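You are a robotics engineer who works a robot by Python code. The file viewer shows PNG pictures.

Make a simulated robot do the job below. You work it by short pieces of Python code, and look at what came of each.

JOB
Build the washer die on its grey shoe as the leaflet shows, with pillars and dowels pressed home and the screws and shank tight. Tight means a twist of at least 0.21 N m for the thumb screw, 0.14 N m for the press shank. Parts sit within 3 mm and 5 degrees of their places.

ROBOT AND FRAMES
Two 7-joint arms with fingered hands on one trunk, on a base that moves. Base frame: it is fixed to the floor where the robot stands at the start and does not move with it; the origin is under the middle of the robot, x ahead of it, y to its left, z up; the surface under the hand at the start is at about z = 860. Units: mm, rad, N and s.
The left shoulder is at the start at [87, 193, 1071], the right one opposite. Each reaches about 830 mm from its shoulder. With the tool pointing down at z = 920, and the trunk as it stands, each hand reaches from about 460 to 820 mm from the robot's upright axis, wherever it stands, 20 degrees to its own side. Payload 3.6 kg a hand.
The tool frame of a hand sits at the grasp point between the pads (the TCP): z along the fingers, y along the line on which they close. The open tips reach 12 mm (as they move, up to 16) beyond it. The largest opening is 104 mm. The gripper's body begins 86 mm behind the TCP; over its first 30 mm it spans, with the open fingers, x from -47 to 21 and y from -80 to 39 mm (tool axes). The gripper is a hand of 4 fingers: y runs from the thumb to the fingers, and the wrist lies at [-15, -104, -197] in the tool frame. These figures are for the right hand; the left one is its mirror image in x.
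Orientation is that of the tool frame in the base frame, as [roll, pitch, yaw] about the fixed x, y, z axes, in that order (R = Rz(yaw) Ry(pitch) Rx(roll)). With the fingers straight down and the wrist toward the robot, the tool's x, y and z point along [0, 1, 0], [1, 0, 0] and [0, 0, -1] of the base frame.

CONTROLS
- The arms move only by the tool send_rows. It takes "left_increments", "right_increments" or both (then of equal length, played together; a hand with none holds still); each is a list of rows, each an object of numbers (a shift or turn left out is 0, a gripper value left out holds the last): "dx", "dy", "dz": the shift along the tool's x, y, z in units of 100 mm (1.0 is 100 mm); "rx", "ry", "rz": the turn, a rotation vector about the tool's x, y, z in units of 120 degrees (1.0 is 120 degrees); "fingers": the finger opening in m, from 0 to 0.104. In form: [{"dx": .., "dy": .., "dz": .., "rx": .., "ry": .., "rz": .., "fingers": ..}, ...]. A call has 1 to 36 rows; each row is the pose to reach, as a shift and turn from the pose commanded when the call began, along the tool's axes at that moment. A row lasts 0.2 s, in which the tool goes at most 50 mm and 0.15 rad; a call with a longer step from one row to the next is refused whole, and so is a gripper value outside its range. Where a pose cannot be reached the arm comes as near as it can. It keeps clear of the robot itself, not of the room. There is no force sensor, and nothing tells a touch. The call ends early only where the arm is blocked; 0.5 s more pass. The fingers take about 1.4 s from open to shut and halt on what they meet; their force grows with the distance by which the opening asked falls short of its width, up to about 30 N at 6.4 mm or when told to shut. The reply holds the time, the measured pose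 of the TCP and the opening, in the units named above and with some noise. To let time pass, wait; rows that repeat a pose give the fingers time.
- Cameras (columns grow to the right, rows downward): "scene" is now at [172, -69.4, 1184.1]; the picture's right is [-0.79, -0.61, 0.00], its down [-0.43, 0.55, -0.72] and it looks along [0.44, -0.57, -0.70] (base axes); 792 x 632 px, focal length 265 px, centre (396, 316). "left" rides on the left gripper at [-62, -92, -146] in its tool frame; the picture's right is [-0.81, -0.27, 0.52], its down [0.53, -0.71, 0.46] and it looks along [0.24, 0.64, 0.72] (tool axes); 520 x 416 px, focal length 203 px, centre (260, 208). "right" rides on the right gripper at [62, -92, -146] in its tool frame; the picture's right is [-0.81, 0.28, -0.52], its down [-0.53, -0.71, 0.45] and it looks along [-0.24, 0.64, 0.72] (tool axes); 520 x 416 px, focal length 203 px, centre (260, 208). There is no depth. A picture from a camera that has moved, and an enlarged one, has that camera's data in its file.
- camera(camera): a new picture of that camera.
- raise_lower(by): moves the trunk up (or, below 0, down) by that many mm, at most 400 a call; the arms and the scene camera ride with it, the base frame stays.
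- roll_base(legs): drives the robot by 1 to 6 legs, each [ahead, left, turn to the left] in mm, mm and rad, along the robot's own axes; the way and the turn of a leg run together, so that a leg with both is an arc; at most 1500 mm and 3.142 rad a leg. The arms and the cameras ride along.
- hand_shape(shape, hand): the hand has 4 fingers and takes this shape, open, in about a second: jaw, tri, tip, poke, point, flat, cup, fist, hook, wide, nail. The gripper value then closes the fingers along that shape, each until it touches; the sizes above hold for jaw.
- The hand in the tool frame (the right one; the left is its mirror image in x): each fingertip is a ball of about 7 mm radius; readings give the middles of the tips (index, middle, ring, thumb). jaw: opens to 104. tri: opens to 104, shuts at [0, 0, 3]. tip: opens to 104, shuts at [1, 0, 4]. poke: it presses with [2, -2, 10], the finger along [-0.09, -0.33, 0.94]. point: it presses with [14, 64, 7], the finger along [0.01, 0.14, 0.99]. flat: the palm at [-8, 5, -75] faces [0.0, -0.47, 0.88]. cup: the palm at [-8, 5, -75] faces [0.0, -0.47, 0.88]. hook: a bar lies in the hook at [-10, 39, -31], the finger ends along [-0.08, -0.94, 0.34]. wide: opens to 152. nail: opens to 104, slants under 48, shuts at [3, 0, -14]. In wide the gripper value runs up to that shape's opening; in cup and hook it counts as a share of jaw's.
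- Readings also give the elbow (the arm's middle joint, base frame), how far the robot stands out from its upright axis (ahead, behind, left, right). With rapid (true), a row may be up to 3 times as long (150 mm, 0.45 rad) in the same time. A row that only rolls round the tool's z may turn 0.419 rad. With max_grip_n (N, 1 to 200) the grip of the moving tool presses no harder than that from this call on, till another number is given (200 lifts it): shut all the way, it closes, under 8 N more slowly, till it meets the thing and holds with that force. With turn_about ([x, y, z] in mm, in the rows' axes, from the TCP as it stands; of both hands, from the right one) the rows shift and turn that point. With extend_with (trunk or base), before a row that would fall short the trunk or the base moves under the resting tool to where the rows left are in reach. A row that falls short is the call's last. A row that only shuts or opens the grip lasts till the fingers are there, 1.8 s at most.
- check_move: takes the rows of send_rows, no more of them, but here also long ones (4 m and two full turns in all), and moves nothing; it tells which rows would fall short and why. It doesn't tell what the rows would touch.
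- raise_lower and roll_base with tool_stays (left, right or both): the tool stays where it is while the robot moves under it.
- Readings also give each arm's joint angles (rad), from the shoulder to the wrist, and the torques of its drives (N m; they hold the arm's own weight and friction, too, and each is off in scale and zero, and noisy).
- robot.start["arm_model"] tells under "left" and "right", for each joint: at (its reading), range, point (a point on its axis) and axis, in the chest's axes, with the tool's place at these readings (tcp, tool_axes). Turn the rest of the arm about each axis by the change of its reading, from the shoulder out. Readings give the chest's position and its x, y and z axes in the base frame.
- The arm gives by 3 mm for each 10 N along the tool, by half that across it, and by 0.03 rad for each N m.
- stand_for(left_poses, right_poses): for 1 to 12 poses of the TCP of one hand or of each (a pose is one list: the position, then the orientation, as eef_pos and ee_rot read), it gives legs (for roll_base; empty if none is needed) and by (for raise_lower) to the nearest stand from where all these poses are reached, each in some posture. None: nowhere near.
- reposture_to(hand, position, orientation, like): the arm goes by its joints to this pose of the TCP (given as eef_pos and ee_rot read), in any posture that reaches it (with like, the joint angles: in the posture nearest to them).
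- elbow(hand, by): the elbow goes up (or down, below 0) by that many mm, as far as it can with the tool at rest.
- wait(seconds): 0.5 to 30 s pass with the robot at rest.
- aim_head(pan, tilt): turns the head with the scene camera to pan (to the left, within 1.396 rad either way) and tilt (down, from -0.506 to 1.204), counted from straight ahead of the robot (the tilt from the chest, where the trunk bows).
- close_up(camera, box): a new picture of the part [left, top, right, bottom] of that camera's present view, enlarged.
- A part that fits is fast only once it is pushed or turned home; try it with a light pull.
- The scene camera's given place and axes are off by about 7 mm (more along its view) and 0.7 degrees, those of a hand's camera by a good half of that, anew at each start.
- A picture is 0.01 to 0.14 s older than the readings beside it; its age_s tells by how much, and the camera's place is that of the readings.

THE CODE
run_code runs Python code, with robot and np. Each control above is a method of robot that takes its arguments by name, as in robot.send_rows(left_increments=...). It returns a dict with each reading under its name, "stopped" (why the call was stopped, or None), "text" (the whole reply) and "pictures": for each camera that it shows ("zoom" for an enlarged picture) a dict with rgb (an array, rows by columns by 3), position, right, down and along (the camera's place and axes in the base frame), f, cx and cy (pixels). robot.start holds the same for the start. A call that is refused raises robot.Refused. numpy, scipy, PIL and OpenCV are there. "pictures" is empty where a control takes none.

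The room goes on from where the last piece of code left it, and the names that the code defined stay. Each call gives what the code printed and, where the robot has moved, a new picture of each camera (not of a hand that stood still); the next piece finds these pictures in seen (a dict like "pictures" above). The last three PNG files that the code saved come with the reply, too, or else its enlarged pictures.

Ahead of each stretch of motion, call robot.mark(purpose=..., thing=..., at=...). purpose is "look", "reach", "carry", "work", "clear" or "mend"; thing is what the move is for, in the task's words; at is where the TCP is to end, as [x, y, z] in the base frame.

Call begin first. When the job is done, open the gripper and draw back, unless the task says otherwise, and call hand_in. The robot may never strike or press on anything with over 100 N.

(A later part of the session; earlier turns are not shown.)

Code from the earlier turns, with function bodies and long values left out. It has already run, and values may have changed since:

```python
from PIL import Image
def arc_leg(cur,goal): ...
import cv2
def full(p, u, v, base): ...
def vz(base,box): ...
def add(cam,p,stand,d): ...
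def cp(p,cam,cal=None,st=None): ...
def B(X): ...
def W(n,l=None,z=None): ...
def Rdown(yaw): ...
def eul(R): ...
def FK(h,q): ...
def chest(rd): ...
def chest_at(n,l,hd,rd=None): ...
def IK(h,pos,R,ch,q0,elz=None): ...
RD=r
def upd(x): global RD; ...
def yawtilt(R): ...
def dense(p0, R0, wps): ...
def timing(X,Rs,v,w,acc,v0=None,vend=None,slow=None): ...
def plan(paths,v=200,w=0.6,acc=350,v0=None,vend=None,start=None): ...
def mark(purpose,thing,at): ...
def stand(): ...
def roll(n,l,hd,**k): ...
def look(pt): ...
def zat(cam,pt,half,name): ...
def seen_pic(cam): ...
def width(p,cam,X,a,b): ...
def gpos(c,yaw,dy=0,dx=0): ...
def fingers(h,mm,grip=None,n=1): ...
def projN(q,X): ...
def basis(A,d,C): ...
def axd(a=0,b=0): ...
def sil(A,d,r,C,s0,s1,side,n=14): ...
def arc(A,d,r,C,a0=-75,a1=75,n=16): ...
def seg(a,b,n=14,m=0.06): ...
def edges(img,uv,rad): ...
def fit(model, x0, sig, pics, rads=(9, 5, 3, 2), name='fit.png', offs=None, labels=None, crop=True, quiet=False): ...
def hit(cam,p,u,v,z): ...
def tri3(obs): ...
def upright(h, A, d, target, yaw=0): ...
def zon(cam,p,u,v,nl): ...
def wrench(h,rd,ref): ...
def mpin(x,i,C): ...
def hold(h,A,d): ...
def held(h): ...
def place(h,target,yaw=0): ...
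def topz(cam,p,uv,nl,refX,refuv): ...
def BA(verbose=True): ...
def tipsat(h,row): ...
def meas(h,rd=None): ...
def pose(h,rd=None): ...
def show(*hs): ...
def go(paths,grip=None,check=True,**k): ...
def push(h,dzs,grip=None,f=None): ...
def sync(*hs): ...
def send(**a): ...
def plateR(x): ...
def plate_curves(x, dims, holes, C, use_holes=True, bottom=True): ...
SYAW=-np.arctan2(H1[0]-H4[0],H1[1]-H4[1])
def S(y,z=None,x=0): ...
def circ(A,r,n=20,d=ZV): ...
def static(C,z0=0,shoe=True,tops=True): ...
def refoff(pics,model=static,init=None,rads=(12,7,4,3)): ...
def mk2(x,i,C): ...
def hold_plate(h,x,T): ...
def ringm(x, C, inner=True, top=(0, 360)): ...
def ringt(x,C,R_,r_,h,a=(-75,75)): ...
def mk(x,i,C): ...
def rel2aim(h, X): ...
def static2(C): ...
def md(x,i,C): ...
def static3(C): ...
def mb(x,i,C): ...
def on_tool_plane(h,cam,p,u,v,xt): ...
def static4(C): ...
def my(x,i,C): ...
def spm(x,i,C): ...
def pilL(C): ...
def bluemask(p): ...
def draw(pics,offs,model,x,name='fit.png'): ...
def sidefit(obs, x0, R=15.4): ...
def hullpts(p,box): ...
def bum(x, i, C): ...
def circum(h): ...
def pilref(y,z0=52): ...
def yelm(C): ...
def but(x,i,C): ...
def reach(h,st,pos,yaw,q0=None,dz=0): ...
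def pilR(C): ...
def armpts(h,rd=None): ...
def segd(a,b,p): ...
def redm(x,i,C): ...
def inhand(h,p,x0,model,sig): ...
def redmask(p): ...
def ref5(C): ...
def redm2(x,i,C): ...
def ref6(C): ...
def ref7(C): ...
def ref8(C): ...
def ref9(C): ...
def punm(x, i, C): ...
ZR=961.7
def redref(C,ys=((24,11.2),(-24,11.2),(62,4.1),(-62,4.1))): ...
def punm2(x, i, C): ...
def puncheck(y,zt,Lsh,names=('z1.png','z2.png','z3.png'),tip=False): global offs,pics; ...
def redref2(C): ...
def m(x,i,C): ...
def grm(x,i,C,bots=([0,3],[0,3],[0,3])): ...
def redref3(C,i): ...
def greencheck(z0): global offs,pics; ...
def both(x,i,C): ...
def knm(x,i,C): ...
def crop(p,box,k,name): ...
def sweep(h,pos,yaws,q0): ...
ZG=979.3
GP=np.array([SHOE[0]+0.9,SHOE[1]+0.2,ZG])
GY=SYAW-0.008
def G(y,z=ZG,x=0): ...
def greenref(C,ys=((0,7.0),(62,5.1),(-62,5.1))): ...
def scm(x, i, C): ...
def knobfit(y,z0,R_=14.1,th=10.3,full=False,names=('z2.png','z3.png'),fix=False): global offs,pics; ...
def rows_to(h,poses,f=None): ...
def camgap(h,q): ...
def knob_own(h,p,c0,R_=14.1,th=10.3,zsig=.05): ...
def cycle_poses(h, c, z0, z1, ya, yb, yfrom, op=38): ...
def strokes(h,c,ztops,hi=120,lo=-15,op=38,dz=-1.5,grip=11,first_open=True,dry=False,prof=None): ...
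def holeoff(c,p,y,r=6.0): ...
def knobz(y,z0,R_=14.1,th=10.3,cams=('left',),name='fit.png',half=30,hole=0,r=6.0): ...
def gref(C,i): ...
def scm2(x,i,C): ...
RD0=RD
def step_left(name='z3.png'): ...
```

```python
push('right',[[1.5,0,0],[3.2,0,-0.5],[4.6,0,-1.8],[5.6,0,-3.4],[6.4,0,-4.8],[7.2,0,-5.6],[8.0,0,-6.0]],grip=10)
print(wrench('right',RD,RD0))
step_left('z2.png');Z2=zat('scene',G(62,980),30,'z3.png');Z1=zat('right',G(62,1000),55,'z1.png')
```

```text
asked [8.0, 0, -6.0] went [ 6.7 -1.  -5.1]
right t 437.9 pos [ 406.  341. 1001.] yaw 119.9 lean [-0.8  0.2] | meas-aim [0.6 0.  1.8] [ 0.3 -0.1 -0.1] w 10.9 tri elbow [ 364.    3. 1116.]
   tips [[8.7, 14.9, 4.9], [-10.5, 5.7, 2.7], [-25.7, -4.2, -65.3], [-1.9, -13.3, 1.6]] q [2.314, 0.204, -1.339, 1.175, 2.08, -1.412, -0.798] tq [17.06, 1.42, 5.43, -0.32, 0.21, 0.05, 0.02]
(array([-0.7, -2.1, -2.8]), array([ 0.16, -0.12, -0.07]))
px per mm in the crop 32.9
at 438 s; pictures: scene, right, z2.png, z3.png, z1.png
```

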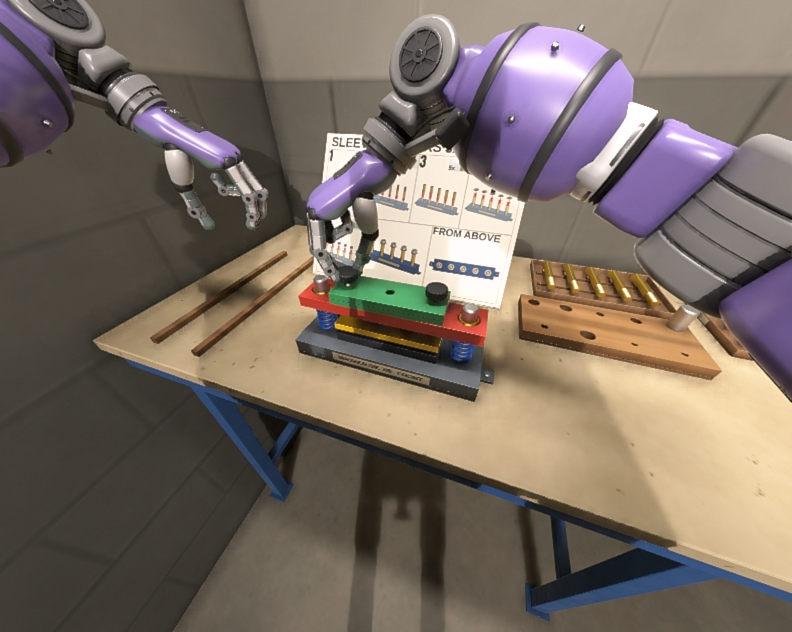

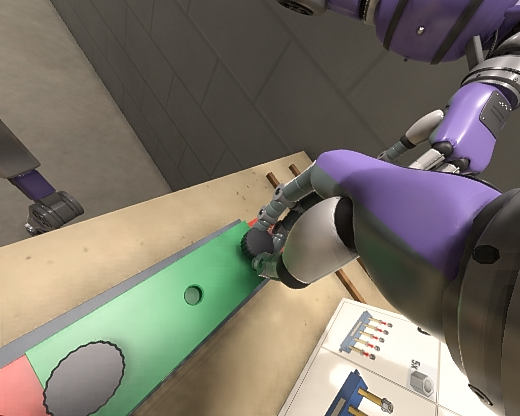

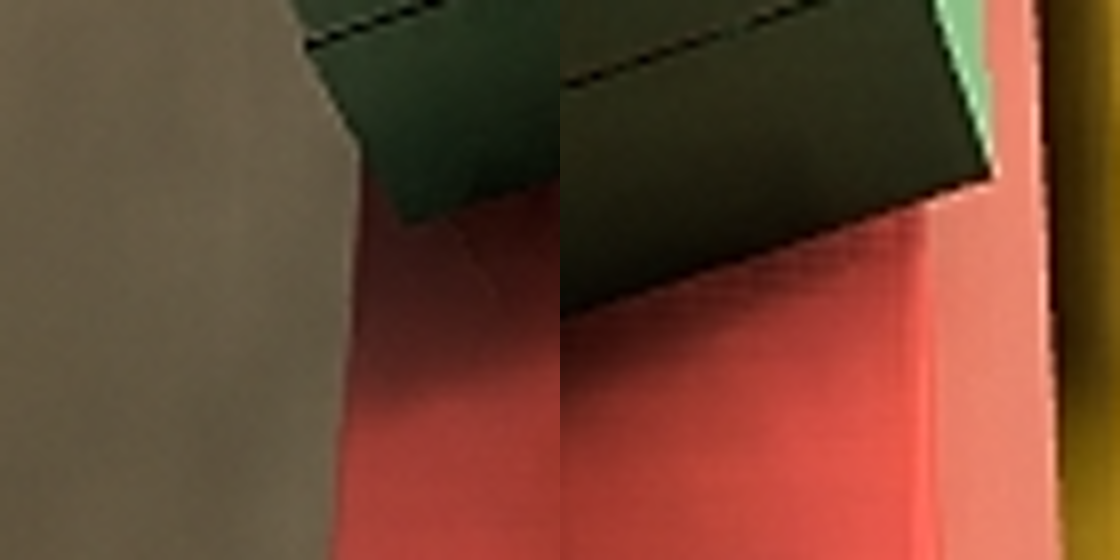

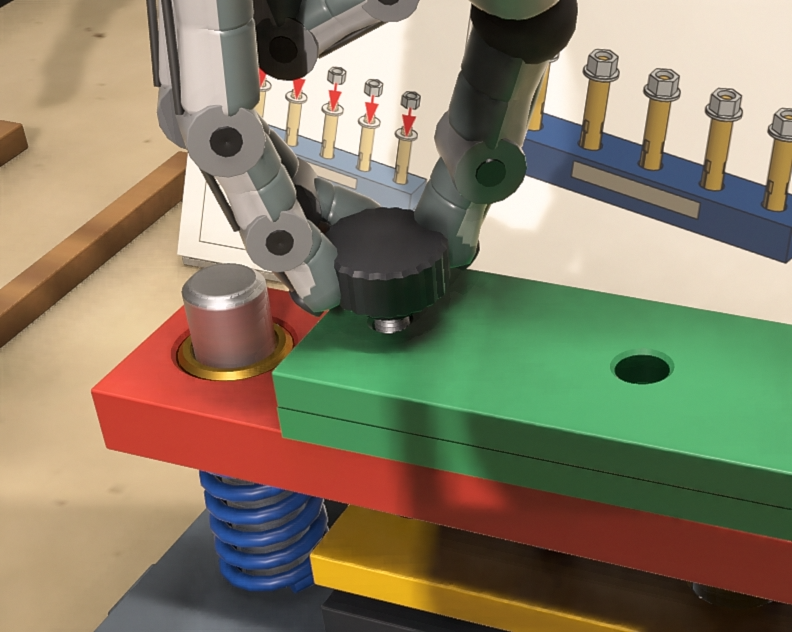

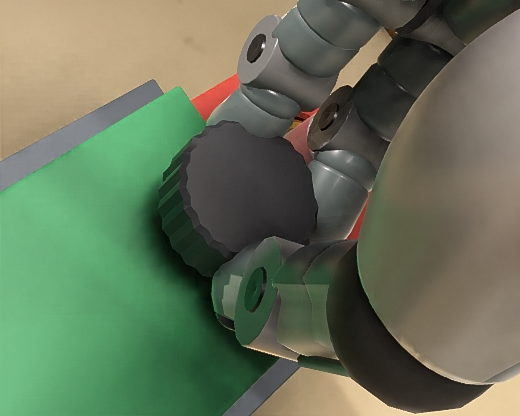

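```python
fingers('right',44)
Z1=zat('right',G(62,1000),55,'z1.png');Z2=zat('scene',G(40,985),30,'z2.png')
pics=[('right',Z1),('scene',Z2)]
def kg(x,i,C):
    # green plate (n,l,z,yaw) and knob (dn,dl,height above plate, leans)
    Rr=plateR([0,0,0,x[3],0,0]);f=lambda a,b,z=0: np.array(x[:3])+Rr@np.array([a,b,z]);d=axd(x[7],x[8]);T=f(0,62)+d*x[6]+[x[4],x[5],0]
    o=[arc(T-d*.4,d,14.1,C,95,265,22),arc(T-d*10.3,d,14.1,C,-80,80,18),arc(T-d*.7,d,14.1,C,-80,80,18)]
    if i==0: return o+[seg(f(-28,30),f(-28,78.1),20),seg(f(-28,78.1),f(-18,78.1),6)]
    return o+[circ(f(0,0),7.0,24),seg(f(-28,-10),f(-28,78.1),24),seg(f(-28,78.1),f(-5,78.1),10),seg(f(28,-10),f(28,40),16),seg(f(-28,-10,-17.45),f(-28,78.1,-17.45),24)]
x=fit(lambda x,i,C: kg(x,1,C),[GP[0]-2,GP[1],ZG,GY+0.028,0,0,21.7,0,0],[3,2,2,.02,.2,.2,2,.02,.02],pics[1:],rads=(12,8,5,3,2))
print('knob above green',x[6])
```

```text
right t 439.4 pos [404.9 341.  999.2] yaw 119.9 lean [-0.8  0.1] | meas-aim [-0.4  0.   0. ] [ 0.2 -0.1 -0.1] w 43.6 tri elbow [ 364.    3. 1116.]
   tips [[8.5, 29.1, 3.9], [-8.8, 28.8, 4.4], [-24.9, -7.3, -56.7], [0.0, -29.7, 3.2]] q [2.313, 0.206, -1.339, 1.176, 2.079, -1.412, -0.798] tq [18.28, 0.39, 6.3, -0.7, 0.5, 0.38, 0.02]
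fit [403.129 278.225 980.191   0.015   0.036  -0.91   22.484   0.001   0.002] sd [0.358 0.219 0.269 0.002 0.213 0.277 0.19  0.006 0.007] med px 0.26
knob above green 22.48422126580396
at 439 s; pictures: scene, right, z1.png, z2.png, fit.png
```

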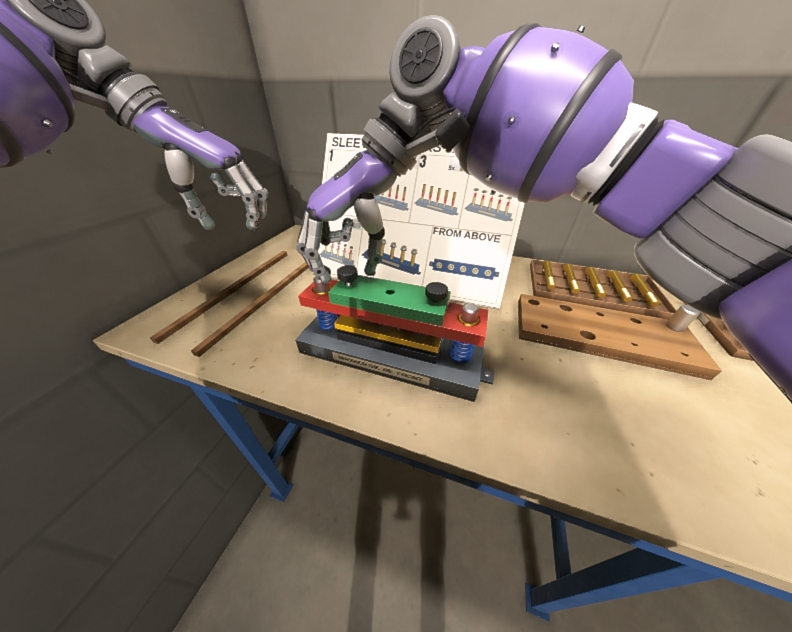

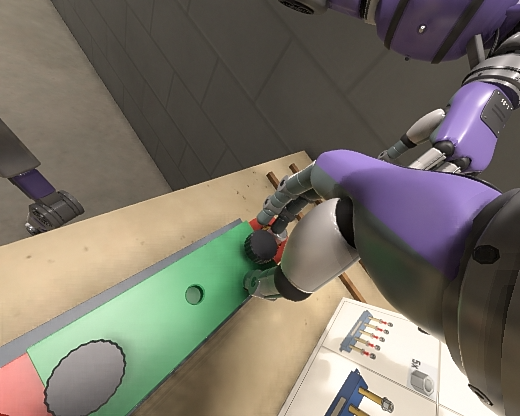

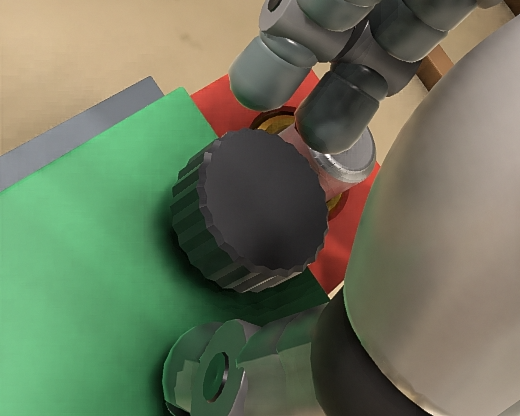

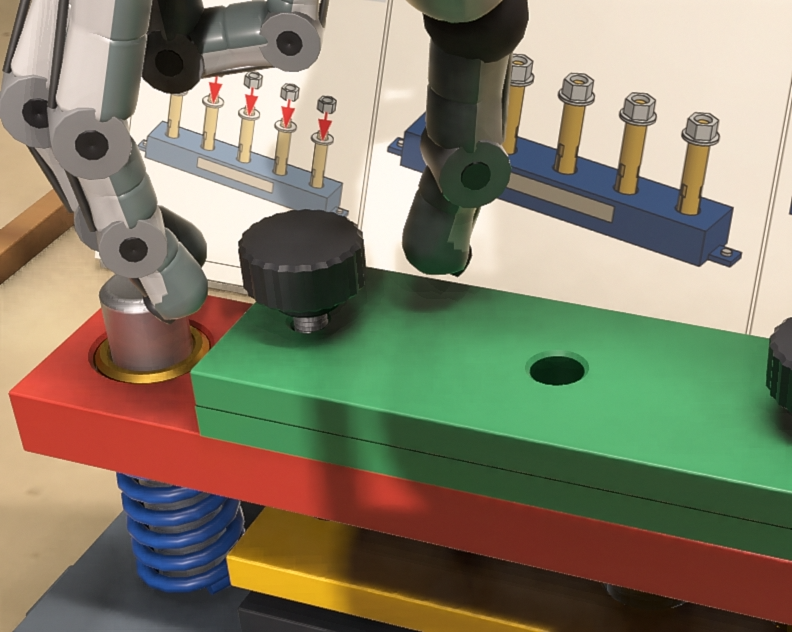

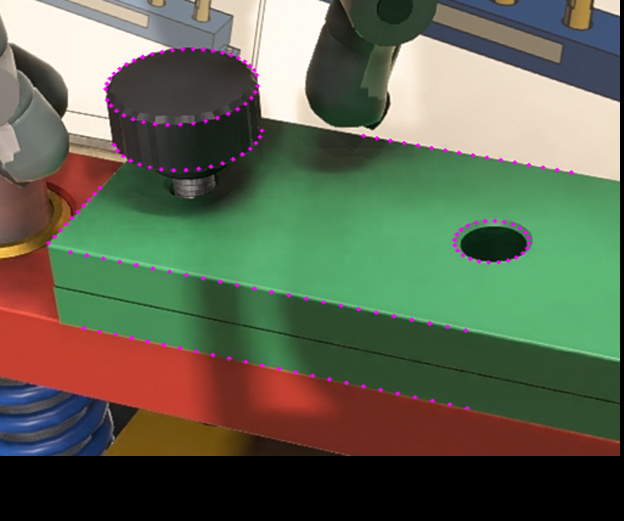

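```python
mark('mend','green plate, line up its hole with the red plate',[417,345,973])
go({'right':[([405.5,343,1004],60,76,2),([406,345,1000],0,76,8),([406,345,973.5],0,76,3),([416,345,973],0,76,0)]},v=90,w=0.72,vend=(8,10))
step_left('z2.png');Z2=zat('scene',G(62,980),30,'z3.png');Z3=zat('left',G(62,985),30,'z1.png')
RD1=RD
```

```text
right t 444.0 pos [414.2 344.6 972.8] yaw -0.0 lean [-0.3  0.2] | meas-aim [-1.8 -0.4 -0.2] [ 0.2  0.3 -0. ] w 77.6 tri elbow [ 330.   38. 1188.]
   tips [[8.5, 45.6, 4.2], [-9.3, 45.1, 4.1], [-24.9, -7.3, -56.7], [-0.1, -46.9, 2.9]] q [2.588, 0.068, -1.698, 1.578, 1.351, -1.592, 1.761] tq [15.52, 2.88, 5.91, -3.45, -0.83, -0.1, 0.0]
px per mm in the crop 32.9
at 444 s; pictures: scene, right, z2.png, z3.png, z1.png
```

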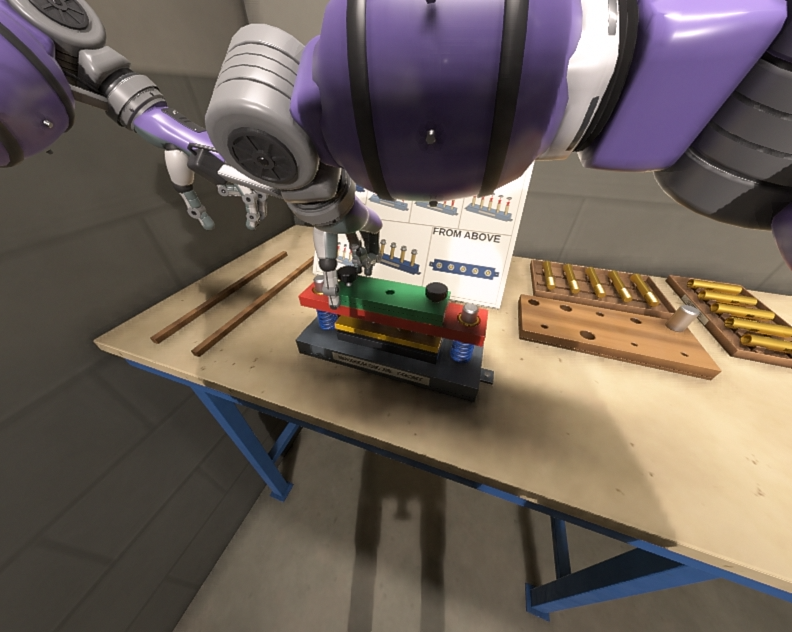

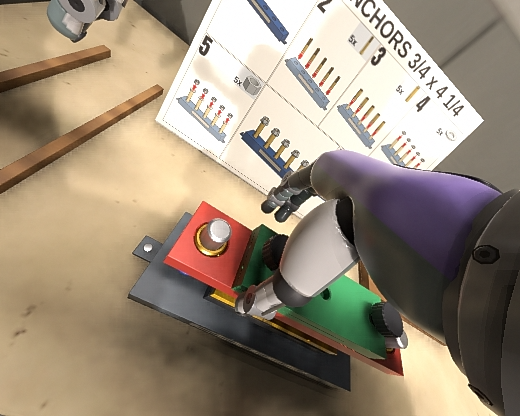

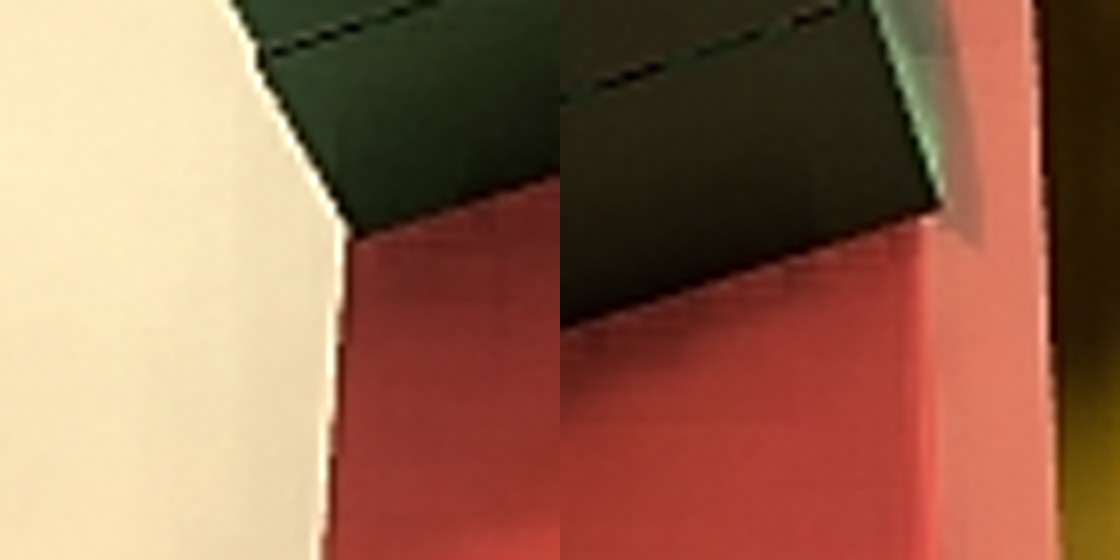

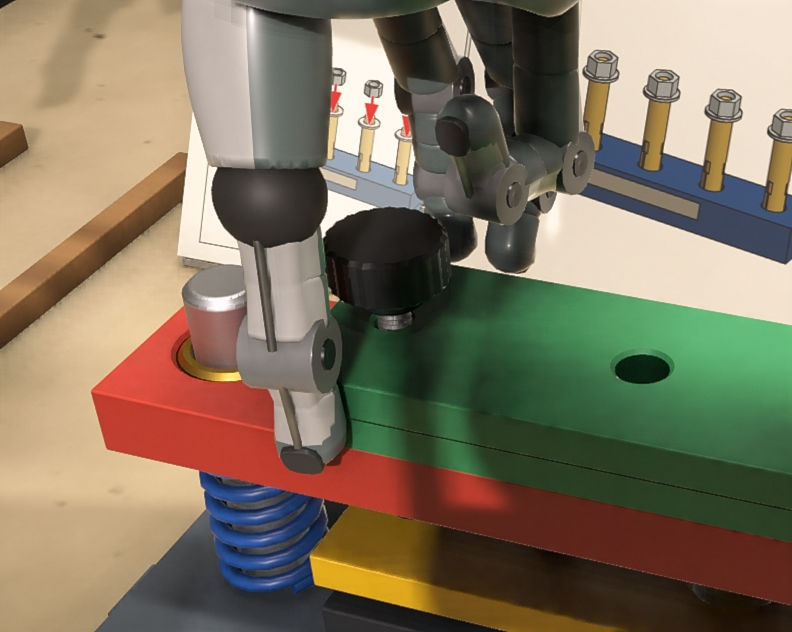

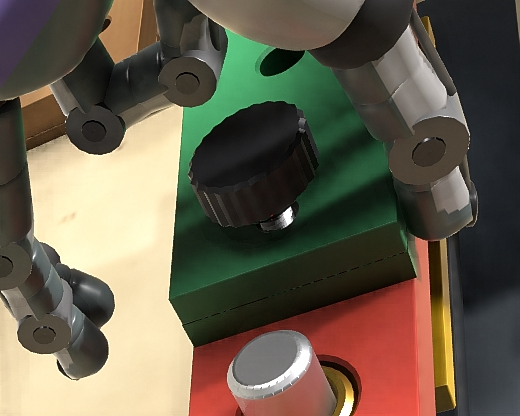

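```python
cL=np.array([402.6,339.7])
mark('reach','thumb screw, left',[*cL,999])
go({'right':[([406,345,975],0,76,4),([404,342,1003],5,76,8),([*cL,1000],60,42,1),([*cL,999.2],120,40,0)]},v=90,w=0.72)
Z1=zat('right',[*cL,1000],55,'z1.png');Z2=zat('scene',G(40,985),30,'z2.png')
x=fit(lambda x,i,C: kg(x,1,C),[GP[0]-1,GP[1],ZG+.8,GY+0.014,0,0,21.7,0,0],[3,2,2,.02,.2,.2,2,.02,.02],[('scene',Z2)],rads=(12,8,5,3,2),name='z2.png')
print('knob above green',x[6])
xo=knob_own('right',Z1,[*cL,ZG+x[6]]);step_left('z3.png')
```

```text
right t 448.0 pos [402.6 340.2 998.8] yaw 120.1 lean [-0.   0.2] | meas-aim [-0.   0.5 -0.4] [0.2 0.  0.1] w 39.8 tri elbow [ 365.    1. 1104.]
   tips [[9.3, 27.1, 4.2], [-8.4, 27.6, 4.1], [-24.9, -7.3, -56.7], [-0.1, -28.0, 3.1]] q [2.264, 0.209, -1.274, 1.213, 2.005, -1.431, -0.77] tq [18.52, 0.14, 6.03, -0.17, 0.38, 0.44, 0.05]
fit [403.069 278.135 980.328   0.015   0.027  -0.922  22.436   0.004   0.002] sd [0.366 0.223 0.281 0.002 0.206 0.27  0.194 0.006 0.007] med px 0.27
knob above green 22.435891428335815
knob [ 404.5  342.6 1001.8] in tool [-2.9  1.1 -2.9] vs aim [ 404.5  342.1 1002.1]
px per mm in the crop 32.9
at 448 s; pictures: scene, right, z2.png, fit.png, z3.png
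```

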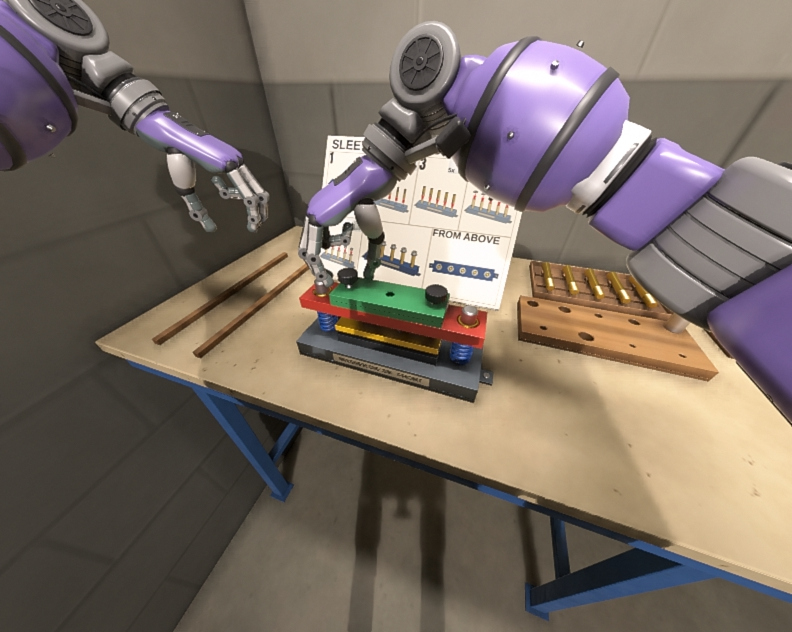

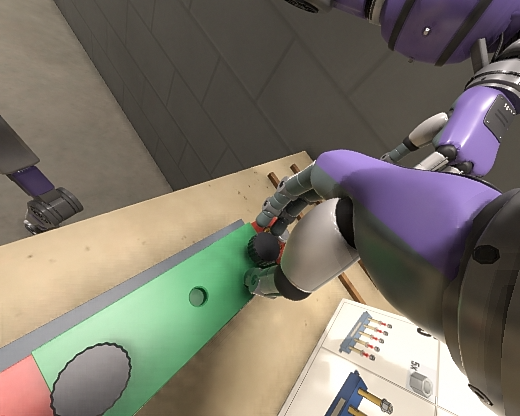

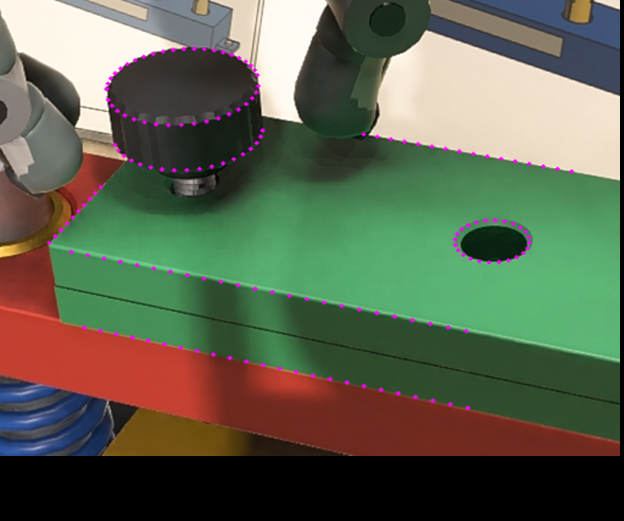

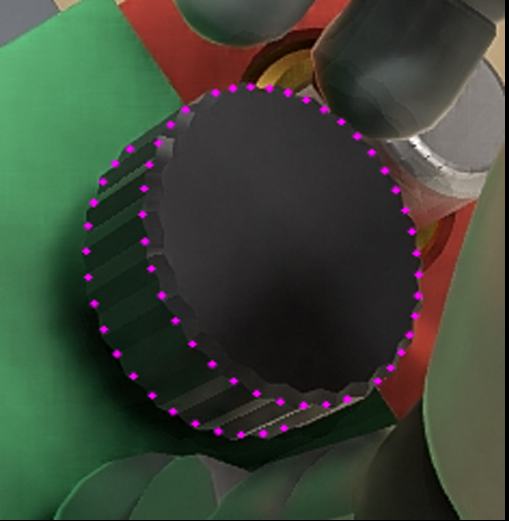

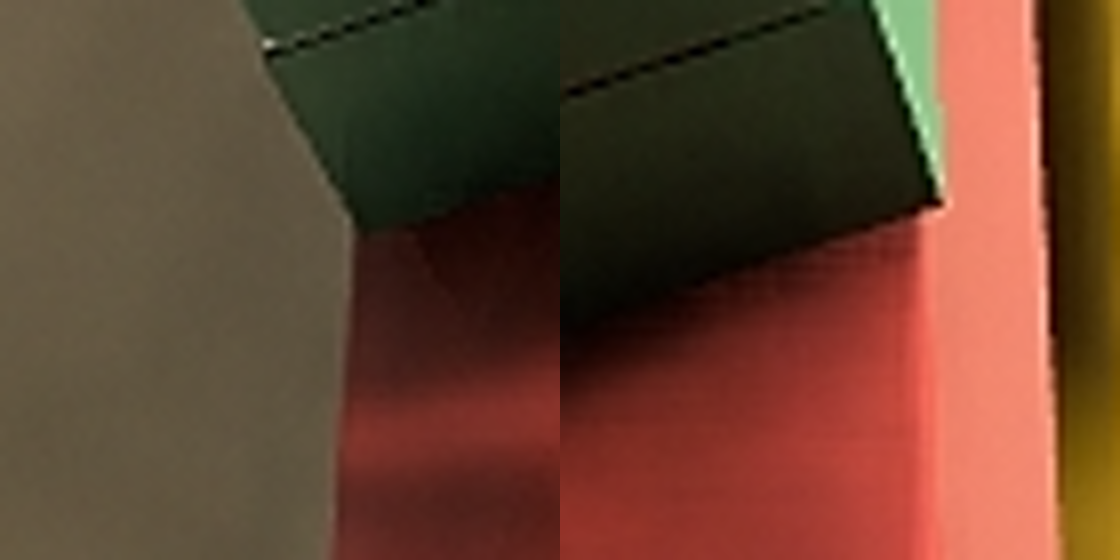

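```python
c120=np.array([404.3,341.9]);c0_=np.array([403.3,340.7])
poses=[(np.array([*c120,1000.0]),Rdown(120))]*2;F=[None,0]
poses+=[(np.array([*c120,998.6]),Rdown(119))];F+=[None]
N=16
for k in range(1,N+1):
    u=k/N;poses.append((np.array([*(c120*(1-u)+c0_*u),998.2-0.6*u]),Rdown(119-129*u)));F.append(None)
rows=rows_to('right',poses,F);t=robot.check_move(right_increments=rows)['text'];assert 'every row is in reach' in t,t
mark('work','thumb screw, left',[*c0_,998])
send(right_increments=rows,max_grip_n=10);show('right')
Z1=zat('right',[*cL,1000],55,'z1.png');xo=knob_own('right',Z1,[*cL,1000.8]);step_left('z3.png');Z3=zat('left',G(55,990),30,'z2.png')
```

```text
right t 452.7 pos [404.  339.7 998.5] yaw -10.2 lean [0.2 0.3] | meas-aim [ 0.7 -1.   0.9] [ 0.3 -0.2 -0.2] w 22.5 tri elbow [ 319.   54. 1207.]
   tips [[7.8, 17.0, 4.0], [-8.8, 15.2, 3.9], [-24.9, -4.8, -65.0], [1.2, -20.2, 1.8]] q [2.655, 0.016, -1.691, 1.525, 1.442, -1.705, 1.894] tq [14.95, 2.23, 6.37, -3.73, -0.91, 0.67, 0.22]
knob [ 402.1  340.5 1000.8] in tool [ 0.4 -2.  -2.3] vs aim [401.4 341.5 999.9]
px per mm in the crop 33.2
at 453 s; pictures: scene, right, fit.png, z3.png, z2.png
```

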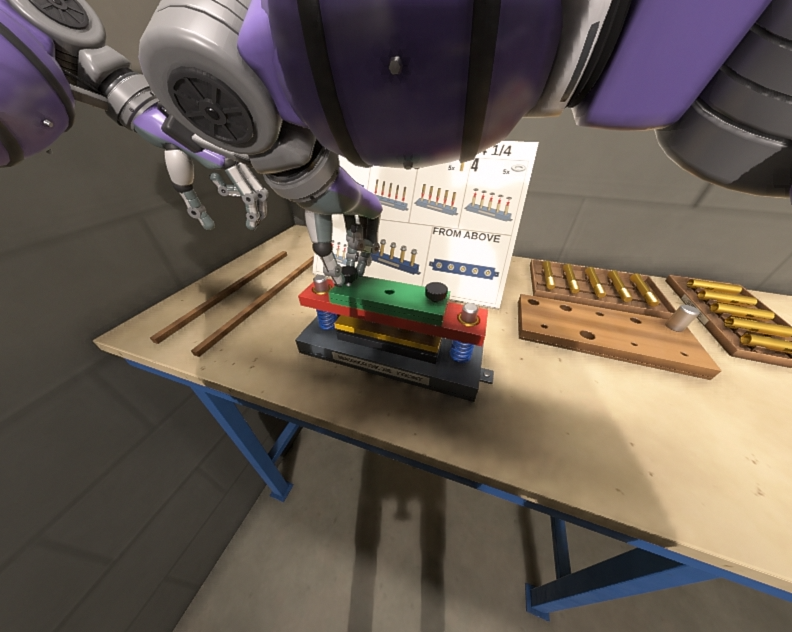

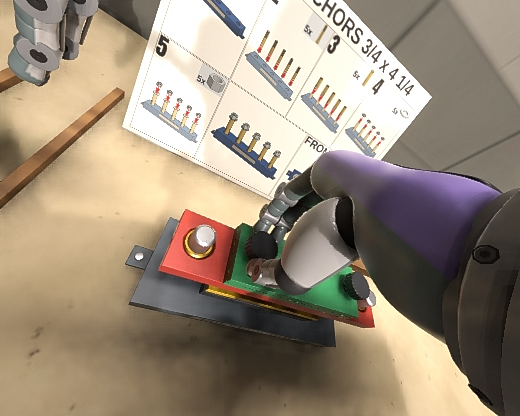

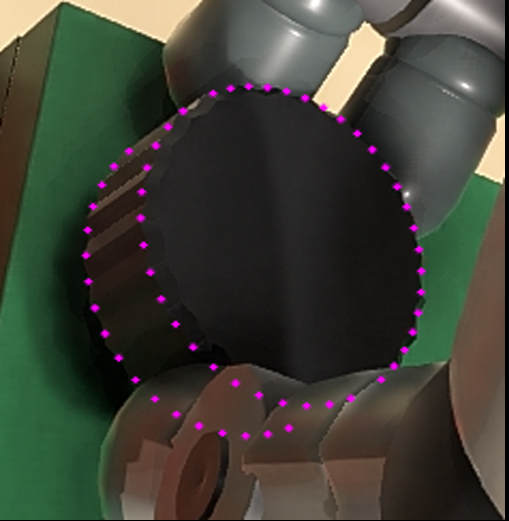

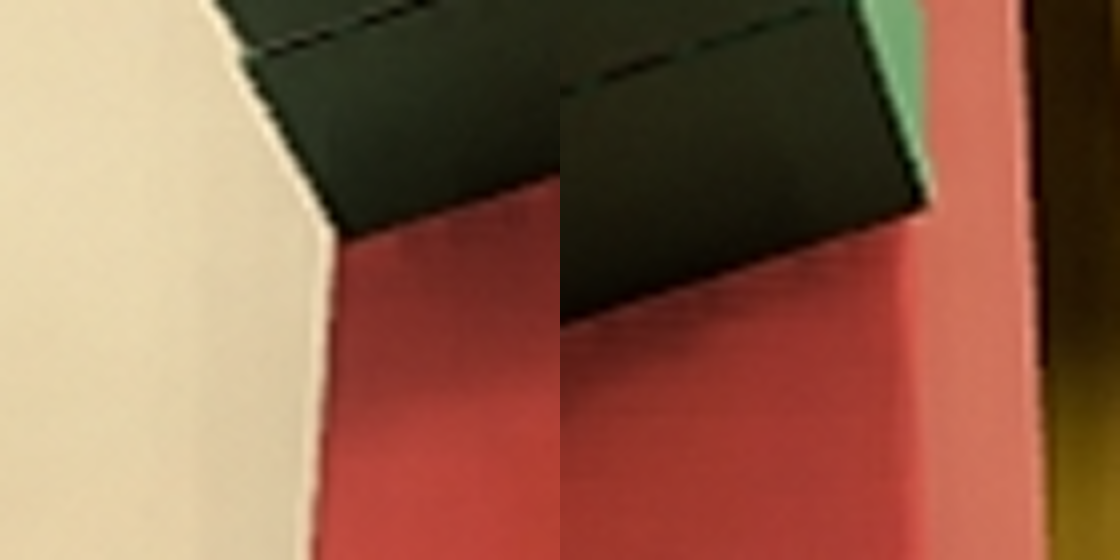

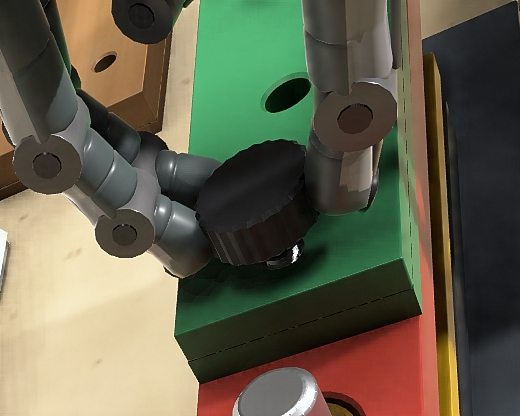

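```python
GP=np.array([403.1,277.8,ZG]);GY=SYAW+0.006
def knobL(z0,name='fit.png'):
    p=zat('left',G(55,990),30,'z1.png');pics=[('left',p)]
    f=lambda x,y,z=ZG: G(y,z,x)
    ref=lambda C:[seg(f(-28,78.1),f(28,78.1),24),seg(f(-28,78.1,ZR),f(28,78.1,ZR),24),seg(f(-28,78.1),f(-28,78.1,ZR),10),seg(f(28,78.1),f(28,78.1,ZR),10),seg(f(-28,78.1),f(-28,55),10)]
    offs=refoff(pics,ref,rads=(16,10,6,4,3))
    def m(x,i,C):
        T=np.array(x[:3]);d=axd(0,0.03)
        return [sil(T,d,14.1,C,-9.3,-1,1,6),sil(T,d,14.1,C,-9.3,-1,-1,6),arc(T-d*10.3,d,14.1,C,-80,80,18),arc(T-d*.4,d,14.1,C,95,265,22)]
    x=fit(m,G(62,z0),[.7,.01,3],pics,rads=(10,7,5,3,2),offs=offs,name=name,quiet=True)
    print('knob',np.round(x[:3]-G(62,0),2));return x[2]
z=knobL(1000.7,'z2.png')
cL=np.array([403.0,341.3])
strokes('right',cL,[1000.5,1000.1],lo=-10,grip=10)
z=knobL(z-0.9)
```

```text
left off [ 0.1 -4.9] inl 75 / 80 sd [0.24 0.2 ]
knob [   0.53   -0.   1000.72]
right t 463.9 pos [403.  341.4 998.1] yaw -9.8 lean [-0.   0.2] | meas-aim [-0.   0.1 -0.1] [0.2 0.  0.2] w 21.0 tri elbow [ 320.   54. 1206.]
   tips [[9.1, 15.3, 4.4], [-9.4, 16.7, 4.7], [-24.9, -4.8, -65.0], [-0.4, -19.8, 3.8]] q [2.656, 0.014, -1.695, 1.524, 1.447, -1.698, 1.885] tq [15.28, 2.45, 5.48, -3.22, -0.18, -0.21, -0.02]
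took 11.2
left off [ 2.5 -0.1] inl 78 / 80 sd [0.26 0.19]
knob [  0.51  -0.   999.86]
at 464 s; pictures: scene, z2.png, z1.png, fit.png
```

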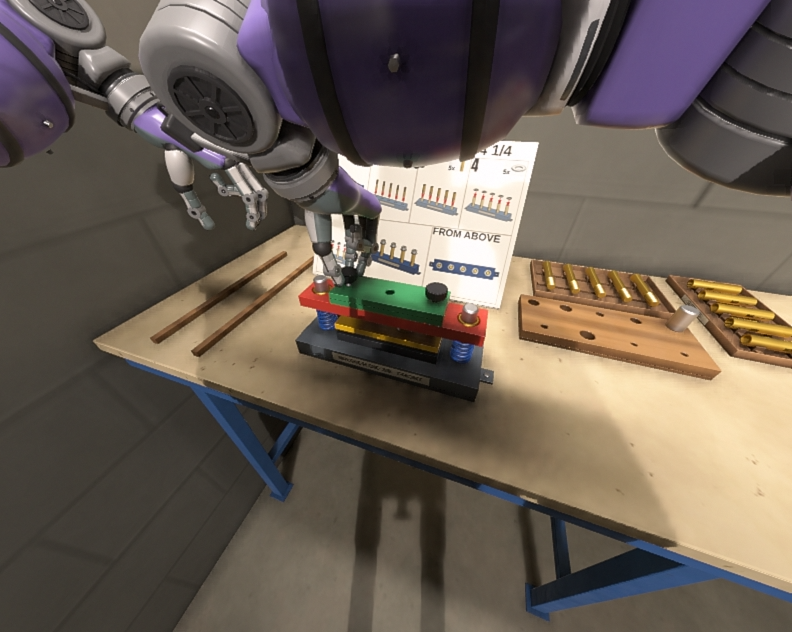

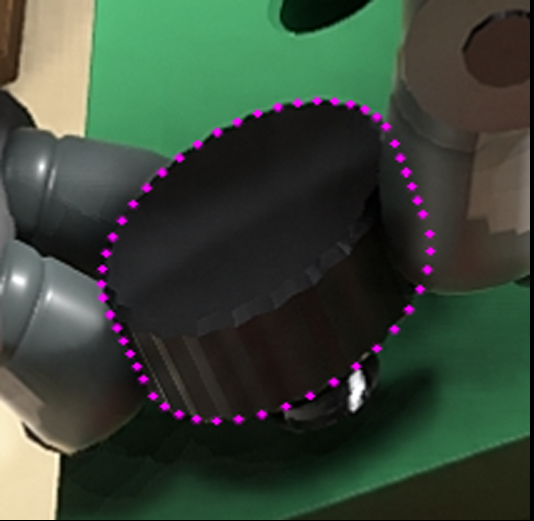

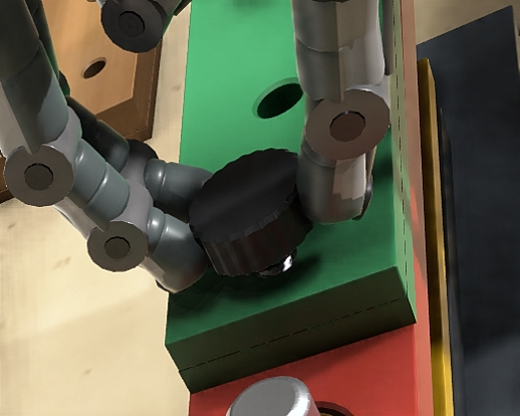

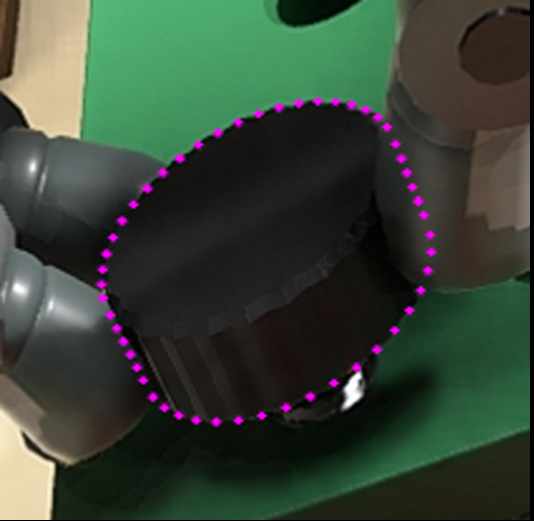

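```python
for k in range(3):
    strokes('right',cL,[z-0.1,z-0.55],lo=-10,grip=10)
    z2=knobL(z-0.88);adv=z-z2;z=z2;print('advance',round(adv,2))
    if adv<0.55 or z<996.9: break
step_left('z3.png')
```

```text
right t 475.0 pos [403.  341.9 998.7] yaw -10.1 lean [0.2 0.3] | meas-aim [0.  0.6 1.3] [ 0.3 -0.2 -0.1] w 21.0 tri elbow [ 318.   54. 1205.]
   tips [[9.1, 15.3, 4.4], [-9.4, 16.7, 4.7], [-24.9, -4.8, -65.0], [-0.4, -19.8, 3.8]] q [2.646, 0.01, -1.696, 1.525, 1.438, -1.702, 1.895] tq [16.04, 2.67, 5.76, -3.3, -0.31, -0.42, 0.02]
took 11.1
left off [ 3.1 -0.1] inl 77 / 80 sd [0.23 0.19]
knob [  0.56  -0.   999.01]
advance 0.85
right t 486.3 pos [402.9 341.9 996.8] yaw -10.2 lean [0.2 0.2] | meas-aim [-0.1  0.6  0.2] [ 0.2 -0.2 -0.2] w 22.0 tri elbow [ 319.   55. 1203.]
   tips [[9.1, 15.3, 4.4], [-9.7, 16.8, 3.4], [-25.2, -3.8, -66.1], [-0.4, -19.8, 3.8]] q [2.642, 0.01, -1.691, 1.524, 1.433, -1.709, 1.899] tq [15.62, 2.63, 5.86, -3.44, -0.37, -0.35, 0.02]
took 11.3
left off [ 2.4 -0.4] inl 77 / 80 sd [0.25 0.19]
knob [  0.55  -0.   998.11]
advance 0.9
right t 497.2 pos [403.2 341.9 996.1] yaw -10.0 lean [ 0.1 -0. ] | meas-aim [0.2 0.6 0.4] [-0.  -0.1  0. ] w 18.9 tri elbow [ 321.   54. 1202.]
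   tips [[9.0, 14.6, 4.7], [-9.7, 15.8, 3.6], [-24.8, -5.8, -66.7], [-0.9, -20.0, 4.2]] q [2.642, 0.012, -1.688, 1.522, 1.433, -1.709, 1.887] tq [15.54, 1.65, 6.23, -3.26, -0.36, 0.23, 0.07]
took 10.9
left off [ 2.3 -0.5] inl 78 / 80 sd [0.25 0.19]
knob [  0.59   0.   997.18]
advance 0.93
px per mm in the crop 33.3
at 497 s; pictures: scene, z1.png, fit.png, z3.png
```

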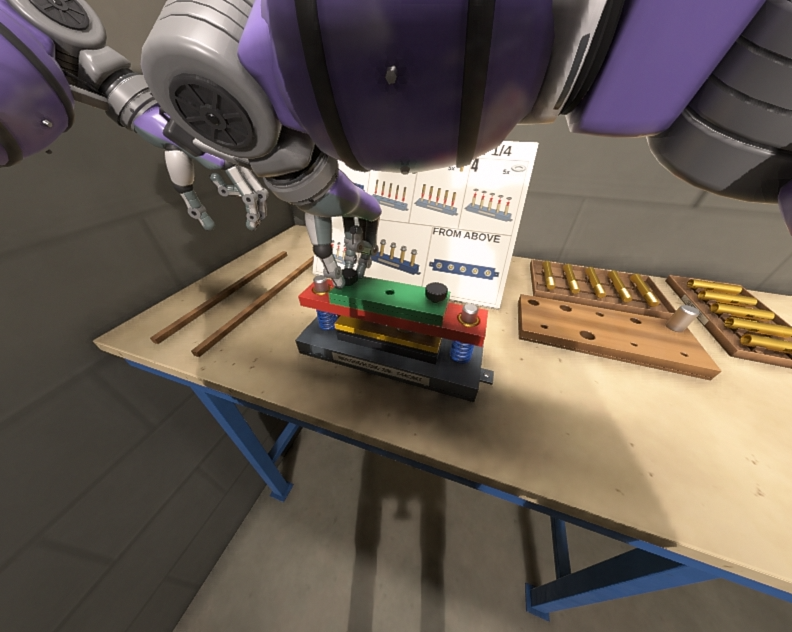

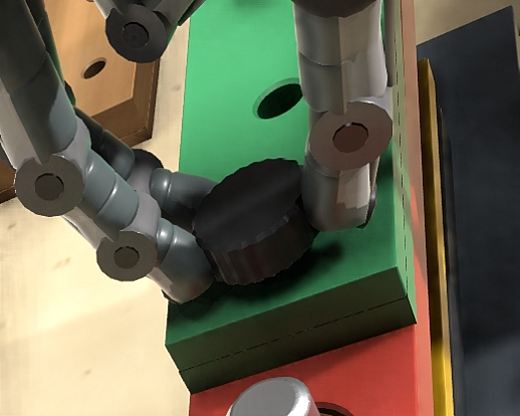

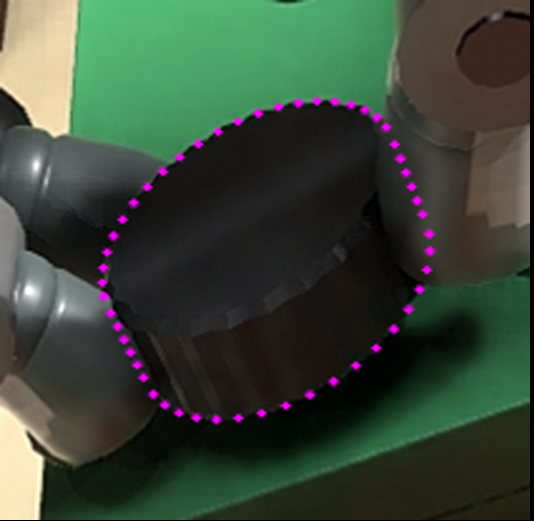

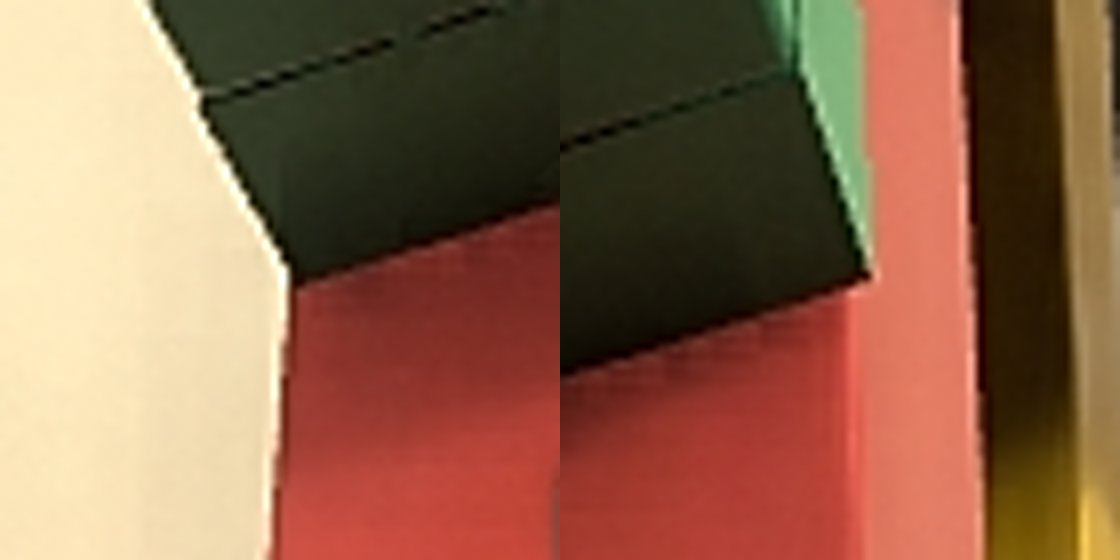

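```python
RDf=RD
strokes('right',cL,[z-0.1,z-0.55],lo=-10,grip=10)
z2=knobL(z-0.88);adv=z-z2;z=z2;print('advance',round(adv,2),wrench('right',RD,RDf))
```

```text
right t 508.2 pos [404.2 340.6 995.3] yaw -10.0 lean [0.1 0.2] | meas-aim [ 1.2 -0.7  0.6] [ 0.2 -0.1 -0. ] w 18.9 tri elbow [ 318.   54. 1200.]
   tips [[8.5, 16.1, 3.7], [-9.7, 15.8, 3.6], [-24.7, -4.5, -65.8], [0.4, -20.4, 3.0]] q [2.644, 0.012, -1.688, 1.524, 1.431, -1.709, 1.894] tq [15.56, 2.18, 5.83, -3.14, -0.27, -0.39, -0.04]
took 11.0
left off [ 2.5 -0.6] inl 79 / 80 sd [0.24 0.19]
knob [  0.47  -0.   996.39]
advance 0.79 (array([-0.4, -2.5,  0.4]), array([-0.08, -0.06, -0.02]))
at 508 s; pictures: scene, z1.png, fit.png
```

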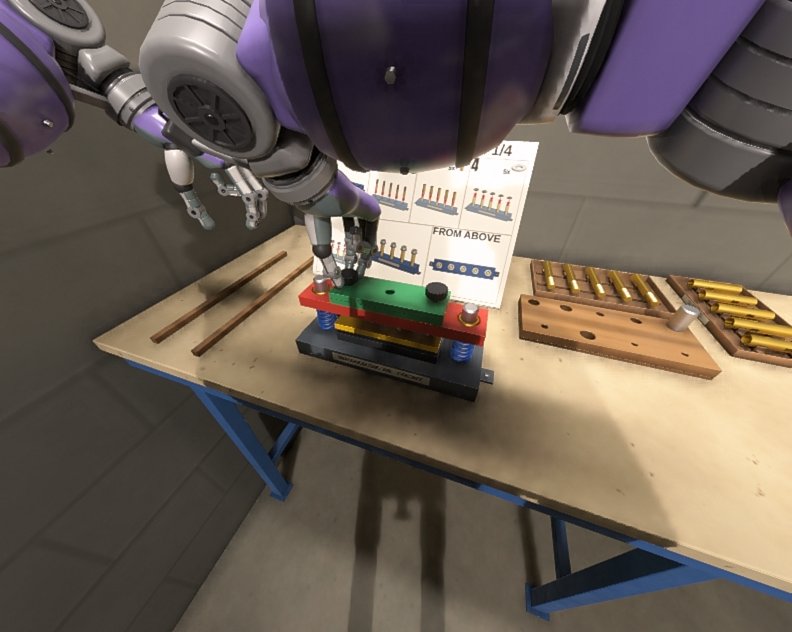

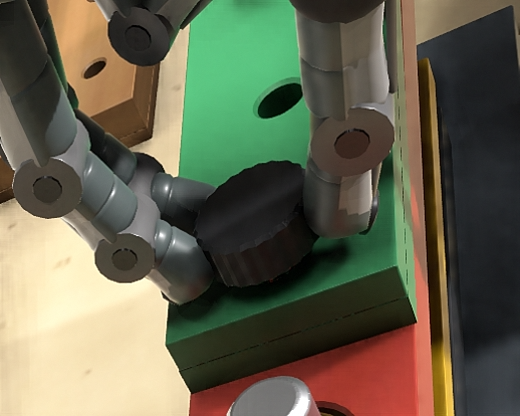

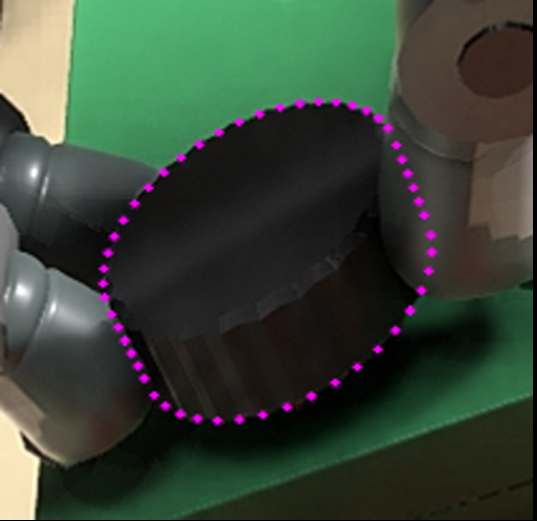

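```python
RDf=RD
for k in range(3):
    strokes('right',cL,[z-0.1],lo=-10,grip=13)
    z2=knobL(z-0.4);adv=z-z2;z=z2;w_=wrench('right',RD,RDf);print('advance',round(adv,2),w_)
    if adv<0.27 or abs(w_[1][2])>0.12: break
```

```text
right t 513.9 pos [402.4 342.  995. ] yaw -9.9 lean [0.  0.1] | meas-aim [-0.6  0.7  0.6] [ 0.1 -0.   0.1] w 15.8 tri elbow [ 314.   57. 1208.]
   tips [[9.2, 11.3, 4.2], [-8.5, 14.1, 4.0], [-25.1, -3.7, -66.7], [-1.6, -16.5, 1.9]] q [2.665, 0.007, -1.716, 1.525, 1.457, -1.681, 1.895] tq [14.88, 2.53, 5.63, -3.21, -0.17, -0.49, -0.01]
took 5.7
left off [ 3.  -0.4] inl 80 / 80 sd [0.23 0.17]
knob [ -0.16   0.   996.1 ]
advance 0.28 (array([ 0.4, -0.6, -0.6]), array([ 0.04,  0.11, -0.04]))
right t 519.8 pos [404.2 350.1 996. ] yaw -9.2 lean [0.6 1.1] | meas-aim [1.2 8.8 1.9] [ 1.1 -0.6  0.8] w 15.2 tri elbow [ 320.   56. 1199.]
   tips [[8.6, 7.6, 1.5], [-7.2, 18.2, 4.3], [-24.4, -4.1, -66.1], [3.2, -8.6, 1.3]] q [2.632, 0.007, -1.681, 1.522, 1.412, -1.696, 1.894] tq [14.34, 6.59, 1.44, -2.24, 0.82, -4.24, -0.5]
took 5.9
left off [-3.3 -5.5] inl 78 / 80 sd [0.22 0.21]
knob [  0.25   0.   996.02]
advance 0.08 (array([ -1.3, -18. ,  -2.8]), array([ 0.11, -0.21, -0.12]))
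at 520 s; pictures: scene, right, z1.png, fit.png
```

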